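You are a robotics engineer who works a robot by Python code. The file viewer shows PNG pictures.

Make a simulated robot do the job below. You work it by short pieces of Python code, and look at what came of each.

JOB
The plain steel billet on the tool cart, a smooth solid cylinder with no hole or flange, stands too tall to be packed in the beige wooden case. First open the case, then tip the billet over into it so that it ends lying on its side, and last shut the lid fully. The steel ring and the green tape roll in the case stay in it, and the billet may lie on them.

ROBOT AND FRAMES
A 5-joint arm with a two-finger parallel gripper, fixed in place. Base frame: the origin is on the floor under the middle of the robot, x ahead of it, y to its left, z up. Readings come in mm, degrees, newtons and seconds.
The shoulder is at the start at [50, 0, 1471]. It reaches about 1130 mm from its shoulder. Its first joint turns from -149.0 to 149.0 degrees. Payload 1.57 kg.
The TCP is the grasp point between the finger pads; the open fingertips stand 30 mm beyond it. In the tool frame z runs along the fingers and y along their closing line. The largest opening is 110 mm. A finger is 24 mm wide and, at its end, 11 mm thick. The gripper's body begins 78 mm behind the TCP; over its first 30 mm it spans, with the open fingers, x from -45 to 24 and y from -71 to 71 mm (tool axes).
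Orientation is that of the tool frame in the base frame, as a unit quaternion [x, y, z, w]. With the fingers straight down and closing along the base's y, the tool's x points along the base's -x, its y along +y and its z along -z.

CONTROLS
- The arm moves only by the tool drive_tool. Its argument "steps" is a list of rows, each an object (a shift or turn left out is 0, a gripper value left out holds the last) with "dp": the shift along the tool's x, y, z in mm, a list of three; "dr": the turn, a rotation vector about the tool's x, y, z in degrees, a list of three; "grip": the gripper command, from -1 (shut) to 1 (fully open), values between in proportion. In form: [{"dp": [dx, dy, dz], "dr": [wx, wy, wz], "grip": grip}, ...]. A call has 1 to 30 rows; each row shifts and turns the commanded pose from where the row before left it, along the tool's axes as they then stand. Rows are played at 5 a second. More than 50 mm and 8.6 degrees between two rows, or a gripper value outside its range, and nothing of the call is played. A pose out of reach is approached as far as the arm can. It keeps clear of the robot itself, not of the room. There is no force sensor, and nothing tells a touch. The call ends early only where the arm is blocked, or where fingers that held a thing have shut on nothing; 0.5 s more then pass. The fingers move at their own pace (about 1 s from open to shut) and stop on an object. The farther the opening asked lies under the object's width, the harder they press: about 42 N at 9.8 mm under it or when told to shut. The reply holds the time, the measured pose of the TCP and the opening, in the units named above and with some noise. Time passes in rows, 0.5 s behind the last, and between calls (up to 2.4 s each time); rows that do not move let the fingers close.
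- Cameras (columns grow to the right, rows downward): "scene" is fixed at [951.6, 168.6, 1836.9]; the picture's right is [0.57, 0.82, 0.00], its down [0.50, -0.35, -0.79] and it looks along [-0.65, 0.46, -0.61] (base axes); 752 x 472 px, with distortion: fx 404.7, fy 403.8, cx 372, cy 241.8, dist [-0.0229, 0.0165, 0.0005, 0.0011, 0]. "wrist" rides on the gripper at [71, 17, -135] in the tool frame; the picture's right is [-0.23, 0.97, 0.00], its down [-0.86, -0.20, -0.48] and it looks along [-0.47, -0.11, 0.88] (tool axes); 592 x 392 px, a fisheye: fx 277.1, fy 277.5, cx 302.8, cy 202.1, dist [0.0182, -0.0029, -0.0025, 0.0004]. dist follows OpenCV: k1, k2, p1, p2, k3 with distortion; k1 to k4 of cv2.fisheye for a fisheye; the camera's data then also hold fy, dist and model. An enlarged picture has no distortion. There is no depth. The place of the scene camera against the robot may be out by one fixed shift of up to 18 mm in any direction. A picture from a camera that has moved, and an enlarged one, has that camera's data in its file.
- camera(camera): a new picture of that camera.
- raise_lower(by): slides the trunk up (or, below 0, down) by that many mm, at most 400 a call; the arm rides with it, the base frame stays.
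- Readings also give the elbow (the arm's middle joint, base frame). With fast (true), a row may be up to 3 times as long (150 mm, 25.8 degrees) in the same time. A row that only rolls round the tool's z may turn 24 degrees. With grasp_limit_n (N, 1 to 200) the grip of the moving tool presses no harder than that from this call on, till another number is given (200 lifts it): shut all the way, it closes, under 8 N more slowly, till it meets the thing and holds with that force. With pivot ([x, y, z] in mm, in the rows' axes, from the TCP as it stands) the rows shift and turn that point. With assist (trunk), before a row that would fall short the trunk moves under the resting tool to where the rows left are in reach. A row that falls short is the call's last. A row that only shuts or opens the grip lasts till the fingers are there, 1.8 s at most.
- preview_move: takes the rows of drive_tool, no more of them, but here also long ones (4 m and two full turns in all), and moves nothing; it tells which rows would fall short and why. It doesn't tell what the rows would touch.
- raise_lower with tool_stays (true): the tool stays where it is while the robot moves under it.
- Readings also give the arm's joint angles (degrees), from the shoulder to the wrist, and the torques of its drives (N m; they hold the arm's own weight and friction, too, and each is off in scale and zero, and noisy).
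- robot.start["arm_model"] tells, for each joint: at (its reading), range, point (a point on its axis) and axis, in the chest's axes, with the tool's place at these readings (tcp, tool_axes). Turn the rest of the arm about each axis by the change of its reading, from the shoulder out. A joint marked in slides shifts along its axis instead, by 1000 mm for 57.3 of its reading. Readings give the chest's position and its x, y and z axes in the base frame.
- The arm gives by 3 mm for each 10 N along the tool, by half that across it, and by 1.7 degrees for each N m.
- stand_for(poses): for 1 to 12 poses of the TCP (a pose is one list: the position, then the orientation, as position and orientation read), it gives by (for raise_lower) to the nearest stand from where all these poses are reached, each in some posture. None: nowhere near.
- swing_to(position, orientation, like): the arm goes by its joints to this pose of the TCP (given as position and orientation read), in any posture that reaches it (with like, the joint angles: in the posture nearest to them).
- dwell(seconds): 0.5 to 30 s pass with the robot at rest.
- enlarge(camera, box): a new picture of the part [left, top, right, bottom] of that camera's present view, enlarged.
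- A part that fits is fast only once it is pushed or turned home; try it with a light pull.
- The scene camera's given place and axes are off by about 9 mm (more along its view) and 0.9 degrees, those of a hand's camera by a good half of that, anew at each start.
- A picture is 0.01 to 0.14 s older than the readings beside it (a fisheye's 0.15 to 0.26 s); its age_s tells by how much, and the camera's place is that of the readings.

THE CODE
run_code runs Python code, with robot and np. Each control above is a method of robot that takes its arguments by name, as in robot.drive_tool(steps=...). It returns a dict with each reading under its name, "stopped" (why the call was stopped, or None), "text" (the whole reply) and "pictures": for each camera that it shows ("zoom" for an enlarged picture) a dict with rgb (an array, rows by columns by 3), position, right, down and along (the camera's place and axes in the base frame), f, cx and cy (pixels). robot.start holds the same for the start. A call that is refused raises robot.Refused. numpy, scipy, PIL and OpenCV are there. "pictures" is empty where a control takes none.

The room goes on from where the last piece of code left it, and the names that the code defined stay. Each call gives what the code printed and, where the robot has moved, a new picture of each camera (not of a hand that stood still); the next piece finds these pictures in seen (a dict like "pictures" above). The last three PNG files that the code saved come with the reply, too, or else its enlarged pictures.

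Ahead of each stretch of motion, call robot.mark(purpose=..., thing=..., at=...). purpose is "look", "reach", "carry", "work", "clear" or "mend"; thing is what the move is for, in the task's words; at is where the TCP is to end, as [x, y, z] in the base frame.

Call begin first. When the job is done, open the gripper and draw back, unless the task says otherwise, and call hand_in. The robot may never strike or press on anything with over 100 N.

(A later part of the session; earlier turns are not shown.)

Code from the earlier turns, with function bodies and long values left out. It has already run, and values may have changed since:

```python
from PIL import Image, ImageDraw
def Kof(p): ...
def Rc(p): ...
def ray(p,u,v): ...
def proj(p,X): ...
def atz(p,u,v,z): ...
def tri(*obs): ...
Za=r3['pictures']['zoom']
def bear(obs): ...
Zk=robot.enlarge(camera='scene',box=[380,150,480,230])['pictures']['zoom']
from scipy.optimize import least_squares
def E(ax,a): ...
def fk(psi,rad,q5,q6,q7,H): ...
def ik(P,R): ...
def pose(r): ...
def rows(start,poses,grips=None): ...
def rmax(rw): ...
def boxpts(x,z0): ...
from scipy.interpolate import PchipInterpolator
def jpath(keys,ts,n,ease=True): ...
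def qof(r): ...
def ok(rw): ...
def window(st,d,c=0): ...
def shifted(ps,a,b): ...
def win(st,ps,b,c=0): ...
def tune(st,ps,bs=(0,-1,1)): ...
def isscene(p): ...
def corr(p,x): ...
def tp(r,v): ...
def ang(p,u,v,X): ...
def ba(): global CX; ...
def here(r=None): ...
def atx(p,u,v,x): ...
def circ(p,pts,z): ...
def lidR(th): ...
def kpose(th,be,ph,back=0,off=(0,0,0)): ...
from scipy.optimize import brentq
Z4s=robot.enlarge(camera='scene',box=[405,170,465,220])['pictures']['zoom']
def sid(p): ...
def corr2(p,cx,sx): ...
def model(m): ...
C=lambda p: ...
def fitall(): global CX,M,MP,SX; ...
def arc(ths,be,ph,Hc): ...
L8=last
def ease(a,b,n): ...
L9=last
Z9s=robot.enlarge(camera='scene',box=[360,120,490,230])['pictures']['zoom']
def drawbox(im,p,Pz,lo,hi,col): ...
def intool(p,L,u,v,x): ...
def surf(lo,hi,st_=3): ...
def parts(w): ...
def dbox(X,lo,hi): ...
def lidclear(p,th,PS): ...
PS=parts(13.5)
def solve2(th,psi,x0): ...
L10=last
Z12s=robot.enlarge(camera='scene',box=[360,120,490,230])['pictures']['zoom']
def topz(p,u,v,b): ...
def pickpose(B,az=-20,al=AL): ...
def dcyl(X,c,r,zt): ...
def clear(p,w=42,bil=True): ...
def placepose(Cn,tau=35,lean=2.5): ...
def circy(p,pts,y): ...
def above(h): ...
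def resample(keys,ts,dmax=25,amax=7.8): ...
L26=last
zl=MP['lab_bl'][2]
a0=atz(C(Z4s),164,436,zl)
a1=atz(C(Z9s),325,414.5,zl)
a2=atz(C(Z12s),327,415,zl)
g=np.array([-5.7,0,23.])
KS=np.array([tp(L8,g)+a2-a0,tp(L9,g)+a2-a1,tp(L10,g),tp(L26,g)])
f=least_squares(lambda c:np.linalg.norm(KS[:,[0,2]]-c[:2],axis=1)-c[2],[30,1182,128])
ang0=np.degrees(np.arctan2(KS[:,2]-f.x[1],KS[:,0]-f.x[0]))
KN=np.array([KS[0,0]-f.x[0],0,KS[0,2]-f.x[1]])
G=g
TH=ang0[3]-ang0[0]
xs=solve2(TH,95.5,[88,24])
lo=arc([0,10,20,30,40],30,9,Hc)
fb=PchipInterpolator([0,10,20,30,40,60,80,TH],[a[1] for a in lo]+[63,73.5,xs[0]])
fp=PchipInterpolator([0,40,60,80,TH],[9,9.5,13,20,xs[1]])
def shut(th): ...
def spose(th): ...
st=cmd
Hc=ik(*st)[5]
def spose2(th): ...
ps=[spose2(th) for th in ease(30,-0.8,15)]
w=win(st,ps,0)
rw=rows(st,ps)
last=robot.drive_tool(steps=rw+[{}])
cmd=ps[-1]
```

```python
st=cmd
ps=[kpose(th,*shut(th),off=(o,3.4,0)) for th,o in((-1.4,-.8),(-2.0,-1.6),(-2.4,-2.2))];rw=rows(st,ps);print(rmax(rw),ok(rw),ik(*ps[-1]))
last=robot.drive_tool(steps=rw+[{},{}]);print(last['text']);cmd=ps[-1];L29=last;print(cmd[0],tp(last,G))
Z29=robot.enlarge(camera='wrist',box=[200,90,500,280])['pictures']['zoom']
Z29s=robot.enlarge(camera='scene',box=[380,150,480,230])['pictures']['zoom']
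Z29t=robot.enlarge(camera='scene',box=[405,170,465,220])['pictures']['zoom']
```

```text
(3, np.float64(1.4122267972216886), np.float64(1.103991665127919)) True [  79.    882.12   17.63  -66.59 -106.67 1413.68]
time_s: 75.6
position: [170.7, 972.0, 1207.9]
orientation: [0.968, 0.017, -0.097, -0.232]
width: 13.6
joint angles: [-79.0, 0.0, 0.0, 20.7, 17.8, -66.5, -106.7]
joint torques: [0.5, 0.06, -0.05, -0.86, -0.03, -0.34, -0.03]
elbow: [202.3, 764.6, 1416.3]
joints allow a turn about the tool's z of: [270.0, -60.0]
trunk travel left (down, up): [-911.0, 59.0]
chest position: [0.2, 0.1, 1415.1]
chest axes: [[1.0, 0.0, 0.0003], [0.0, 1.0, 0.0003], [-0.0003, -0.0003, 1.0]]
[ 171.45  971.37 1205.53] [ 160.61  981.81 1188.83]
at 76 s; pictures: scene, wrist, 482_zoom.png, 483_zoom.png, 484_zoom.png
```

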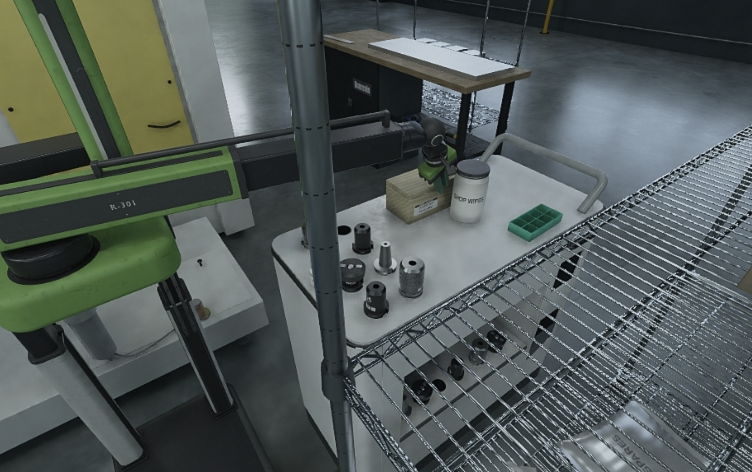

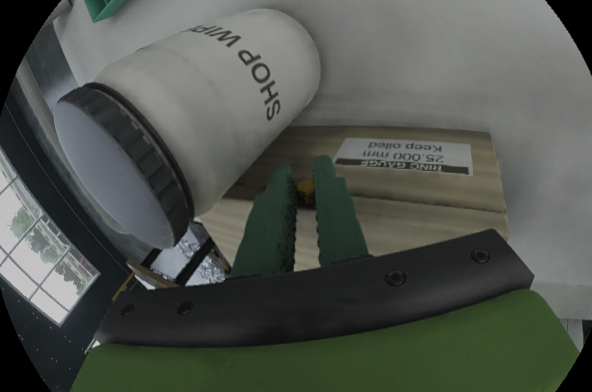

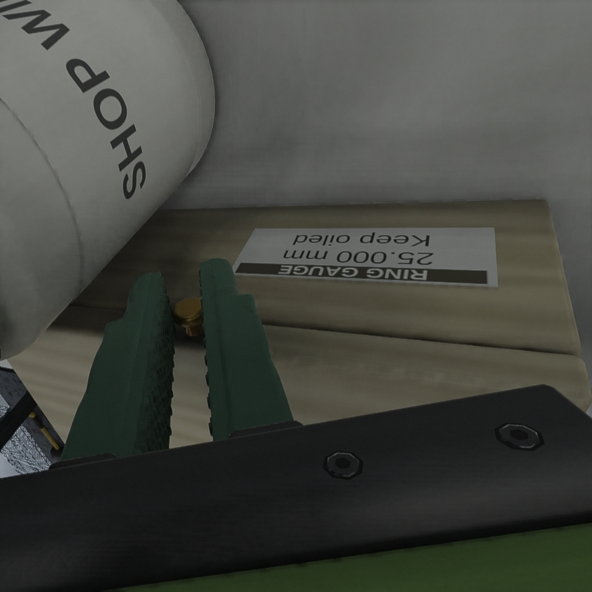

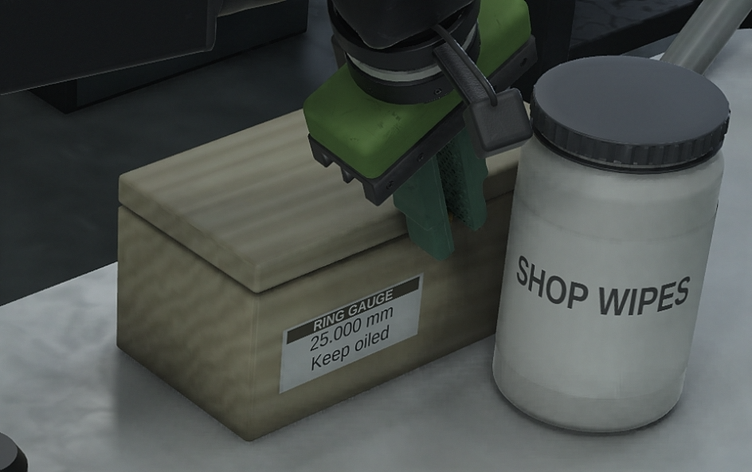

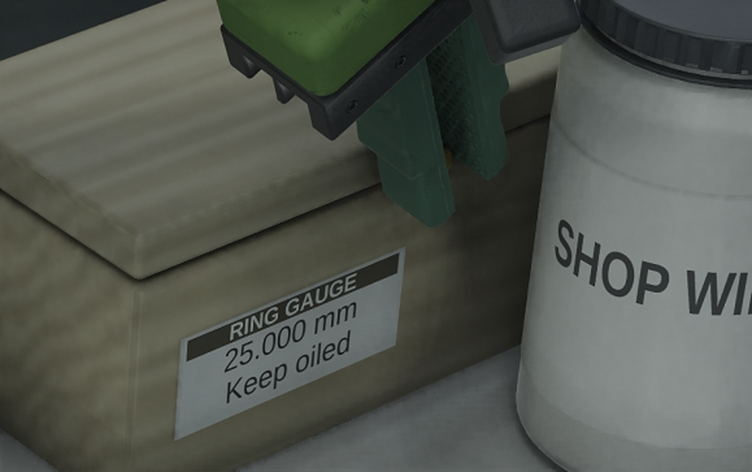

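```python
st=cmd;Hc=ik(*st)[5]+.8;x=shut(-2.4)
def bpose(bk):
    off=(-2.2+min(bk,60)*.08,3.4,0);b=brentq(lambda b:ik(*kpose(-2.4,b,x[1],bk,off))[5]-Hc,15,80);return kpose(-2.4,b,x[1],bk,off)
ks=[ik(*st)]+[ik(*bpose(b)) for b in (10,22,50)];qe=ks[-1].copy();qe[1]=690;qe[3]=-28;qe[2]=15;qe[0]=77.5;ks.append(qe)
Q=jpath(ks,[0,.18,.33,.56,1],16);ps=[fk(*q) for q in Q];gr=np.r_[[-.58]*7,np.linspace(-.5,1,9)]
KN0=tp(L29,G)
for p,g_ in zip(ps,gr):
    X=p[0]+np.vstack(list(parts((g_+1)*55).values()))@p[1].T;print(p[1].T@(KN0-p[0]),round(dcyl(X,(217,1049),52,1265)),round(dbox(X,(34,855,1089),(151,1093,1201)),1))
ps=tune(st,ps,bs=(0,));rw=rows(st,ps,gr);print(rmax(rw))
```

```text
[-6.92 -1.63 23.14] 8 3.8
[-7.1  -1.64 25.68] 8 4.4
[-7.34 -1.71 29.03] 9 5.3
[-7.69 -1.82 33.16] 10 6.4
[-8.1  -1.83 38.57] 12 7.8
[-8.6  -1.95 45.45] 15 9.6
[-9.38 -2.46 54.47] 20 12.3
[-10.17  -2.62  64.78] 24 15.1
[-10.88  -1.71  74.65] 26 17.0
[-13.97   1.52  84.69] 29 20.6
[-20.23   7.36  95.16] 31 26.9
[-29.05  15.44 105.5 ] 38 35.1
[-39.58  25.15 115.1 ] 51 44.5
[-50.82  35.65 123.46] 66 54.1
[-61.65  45.95 130.23] 82 62.9
[-70.95  54.95 135.26] 97 70.1
b 0 [-3.90625, 1.71875]
(16, np.float64(14.0507099790696), np.float64(4.368354996674838))
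at 76 s; pictures: scene, wrist
```

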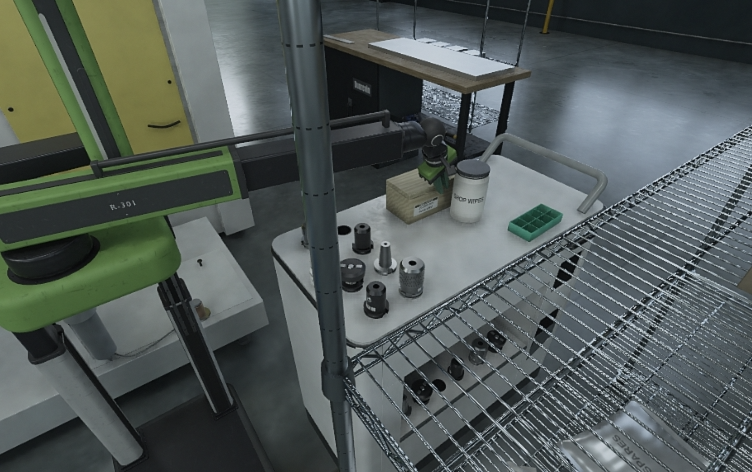

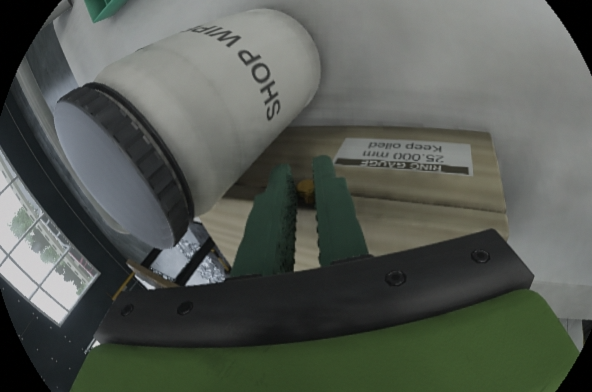

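```python
ks[-1][1]=650;ks[-1][3]=-24
ps=tune(st,[fk(*q) for q in jpath(ks,[0,.16,.29,.5,1],18)],bs=(0,));gr=np.r_[[-.58]*7,np.linspace(-.5,1,11)];rw=rows(st,ps,gr);print(rmax(rw))
robot.mark(purpose='clear',thing='lid of the wooden case',at=[float(x) for x in ps[-1][0]])
last=robot.drive_tool(steps=[{'grip':-.58},{}]+rw+[{}]);print(last['text'])
Zf=robot.enlarge(camera='scene',box=[380,150,480,230])['pictures']['zoom']
Zg=robot.enlarge(camera='scene',box=[260,110,620,370])['pictures']['zoom']
Zh2=robot.enlarge(camera='scene',box=[405,170,465,220])['pictures']['zoom']
Image.fromarray(np.hstack([Zk['rgb'],Zf['rgb']])).save('a.png');Image.fromarray(np.hstack([Za['rgb'],Zg['rgb']])).save('b.png');Image.fromarray(np.hstack([Z4s['rgb'],Zh2['rgb']])).save('c.png')
```

```text
b 0 [-3.59375, 1.40625]
(18, np.float64(15.26016759777249), np.float64(3.982394922659815))
time_s: 80.4
position: [211.8, 850.4, 1320.8]
orientation: [0.835, 0.011, 0.065, -0.546]
width: 110.0
joint angles: [-77.6, 0.0, 0.0, 7.4, 14.7, -24.2, -113.5]
joint torques: [0.34, 0.04, -0.04, 0.33, 0.21, 1.31, -0.06]
elbow: [167.1, 536.8, 1413.3]
joints allow a turn about the tool's z of: [280.0, -60.0]
trunk travel left (down, up): [-911.0, 59.0]
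chest position: [0.4, 0.6, 1414.9]
chest axes: [[1.0, 0.0, 0.0002], [0.0, 1.0, -0.0001], [-0.0002, 0.0001, 1.0]]
at 80 s; pictures: scene, wrist, a.png, b.png, c.png
```

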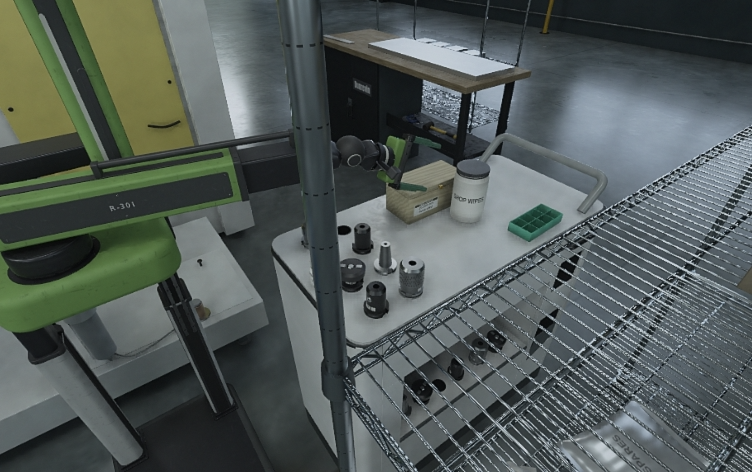

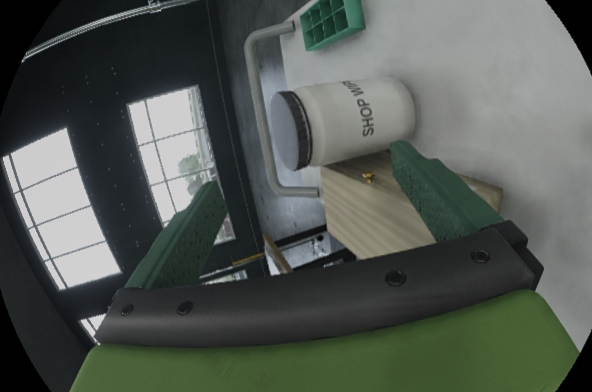

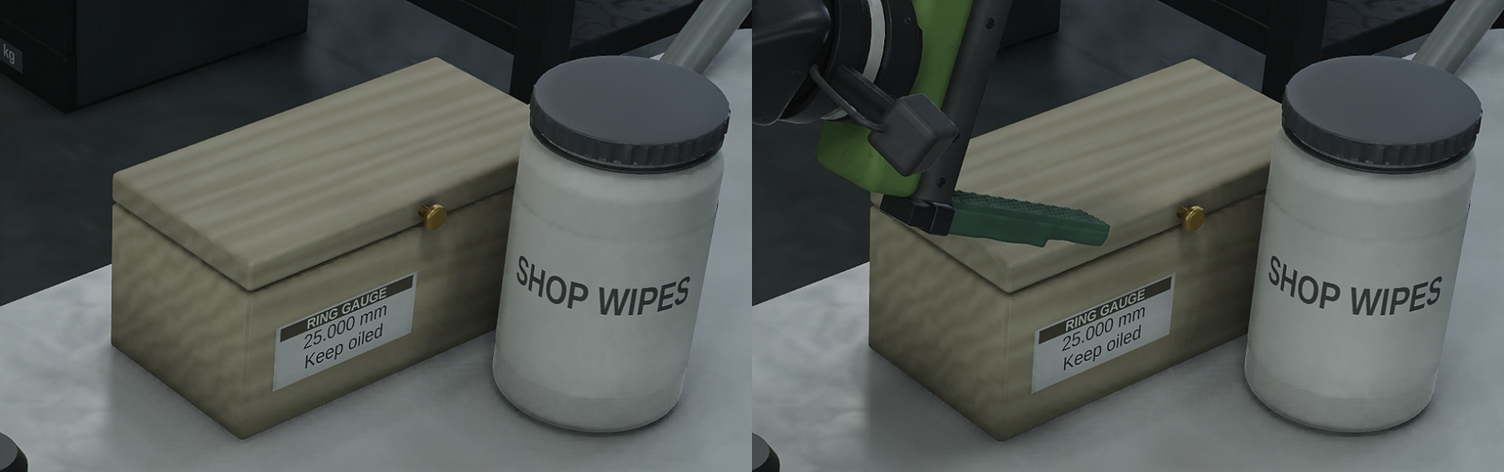

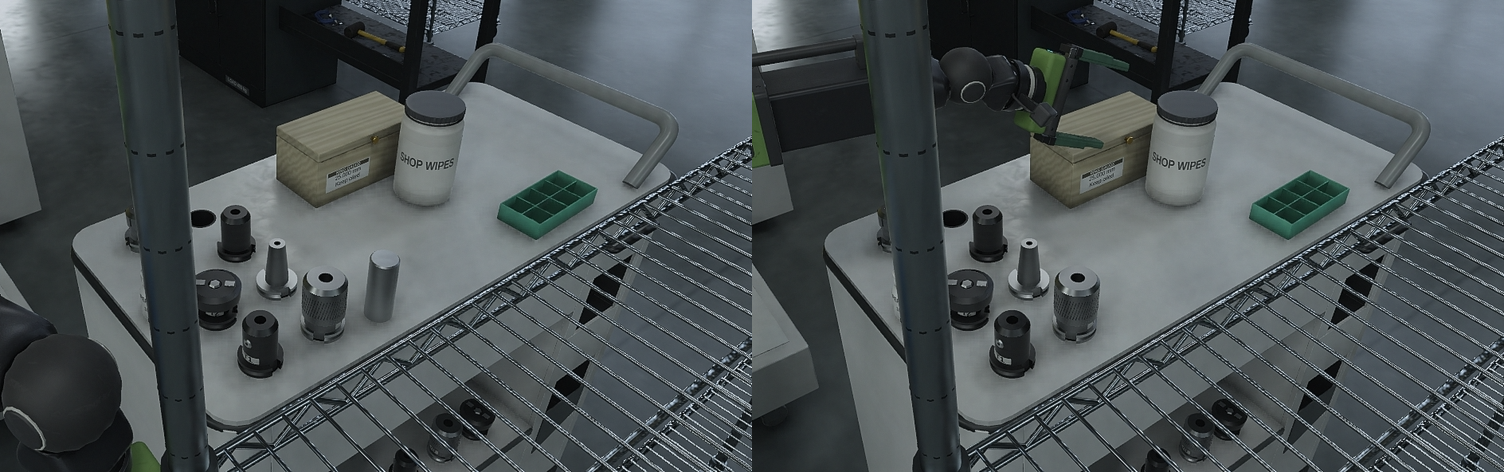

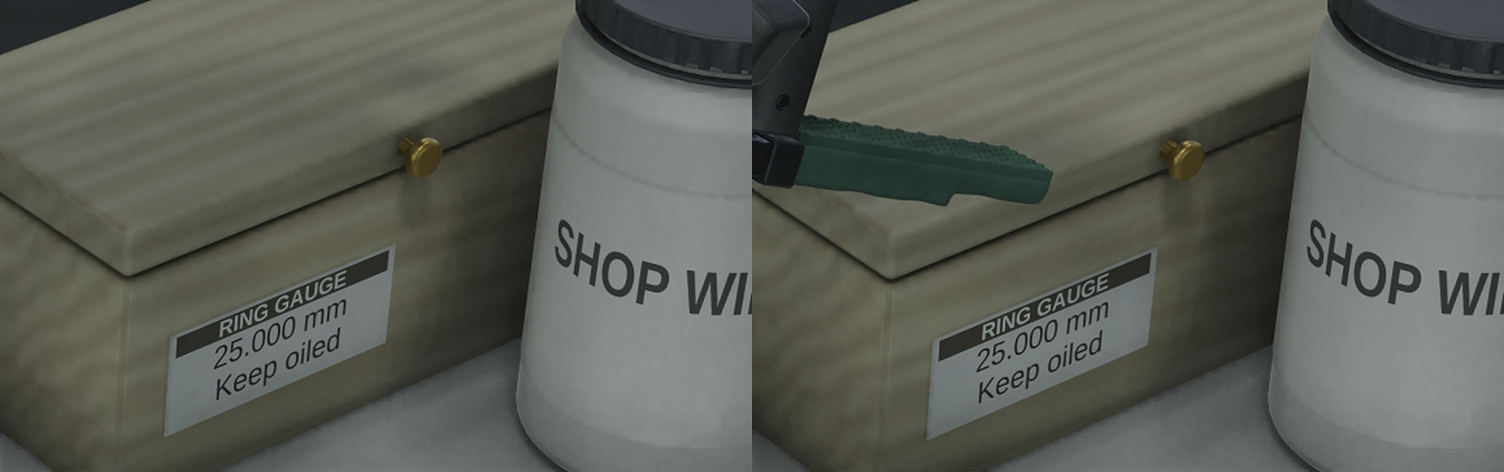

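Request:
hand_in()

```text
Handed in.
```

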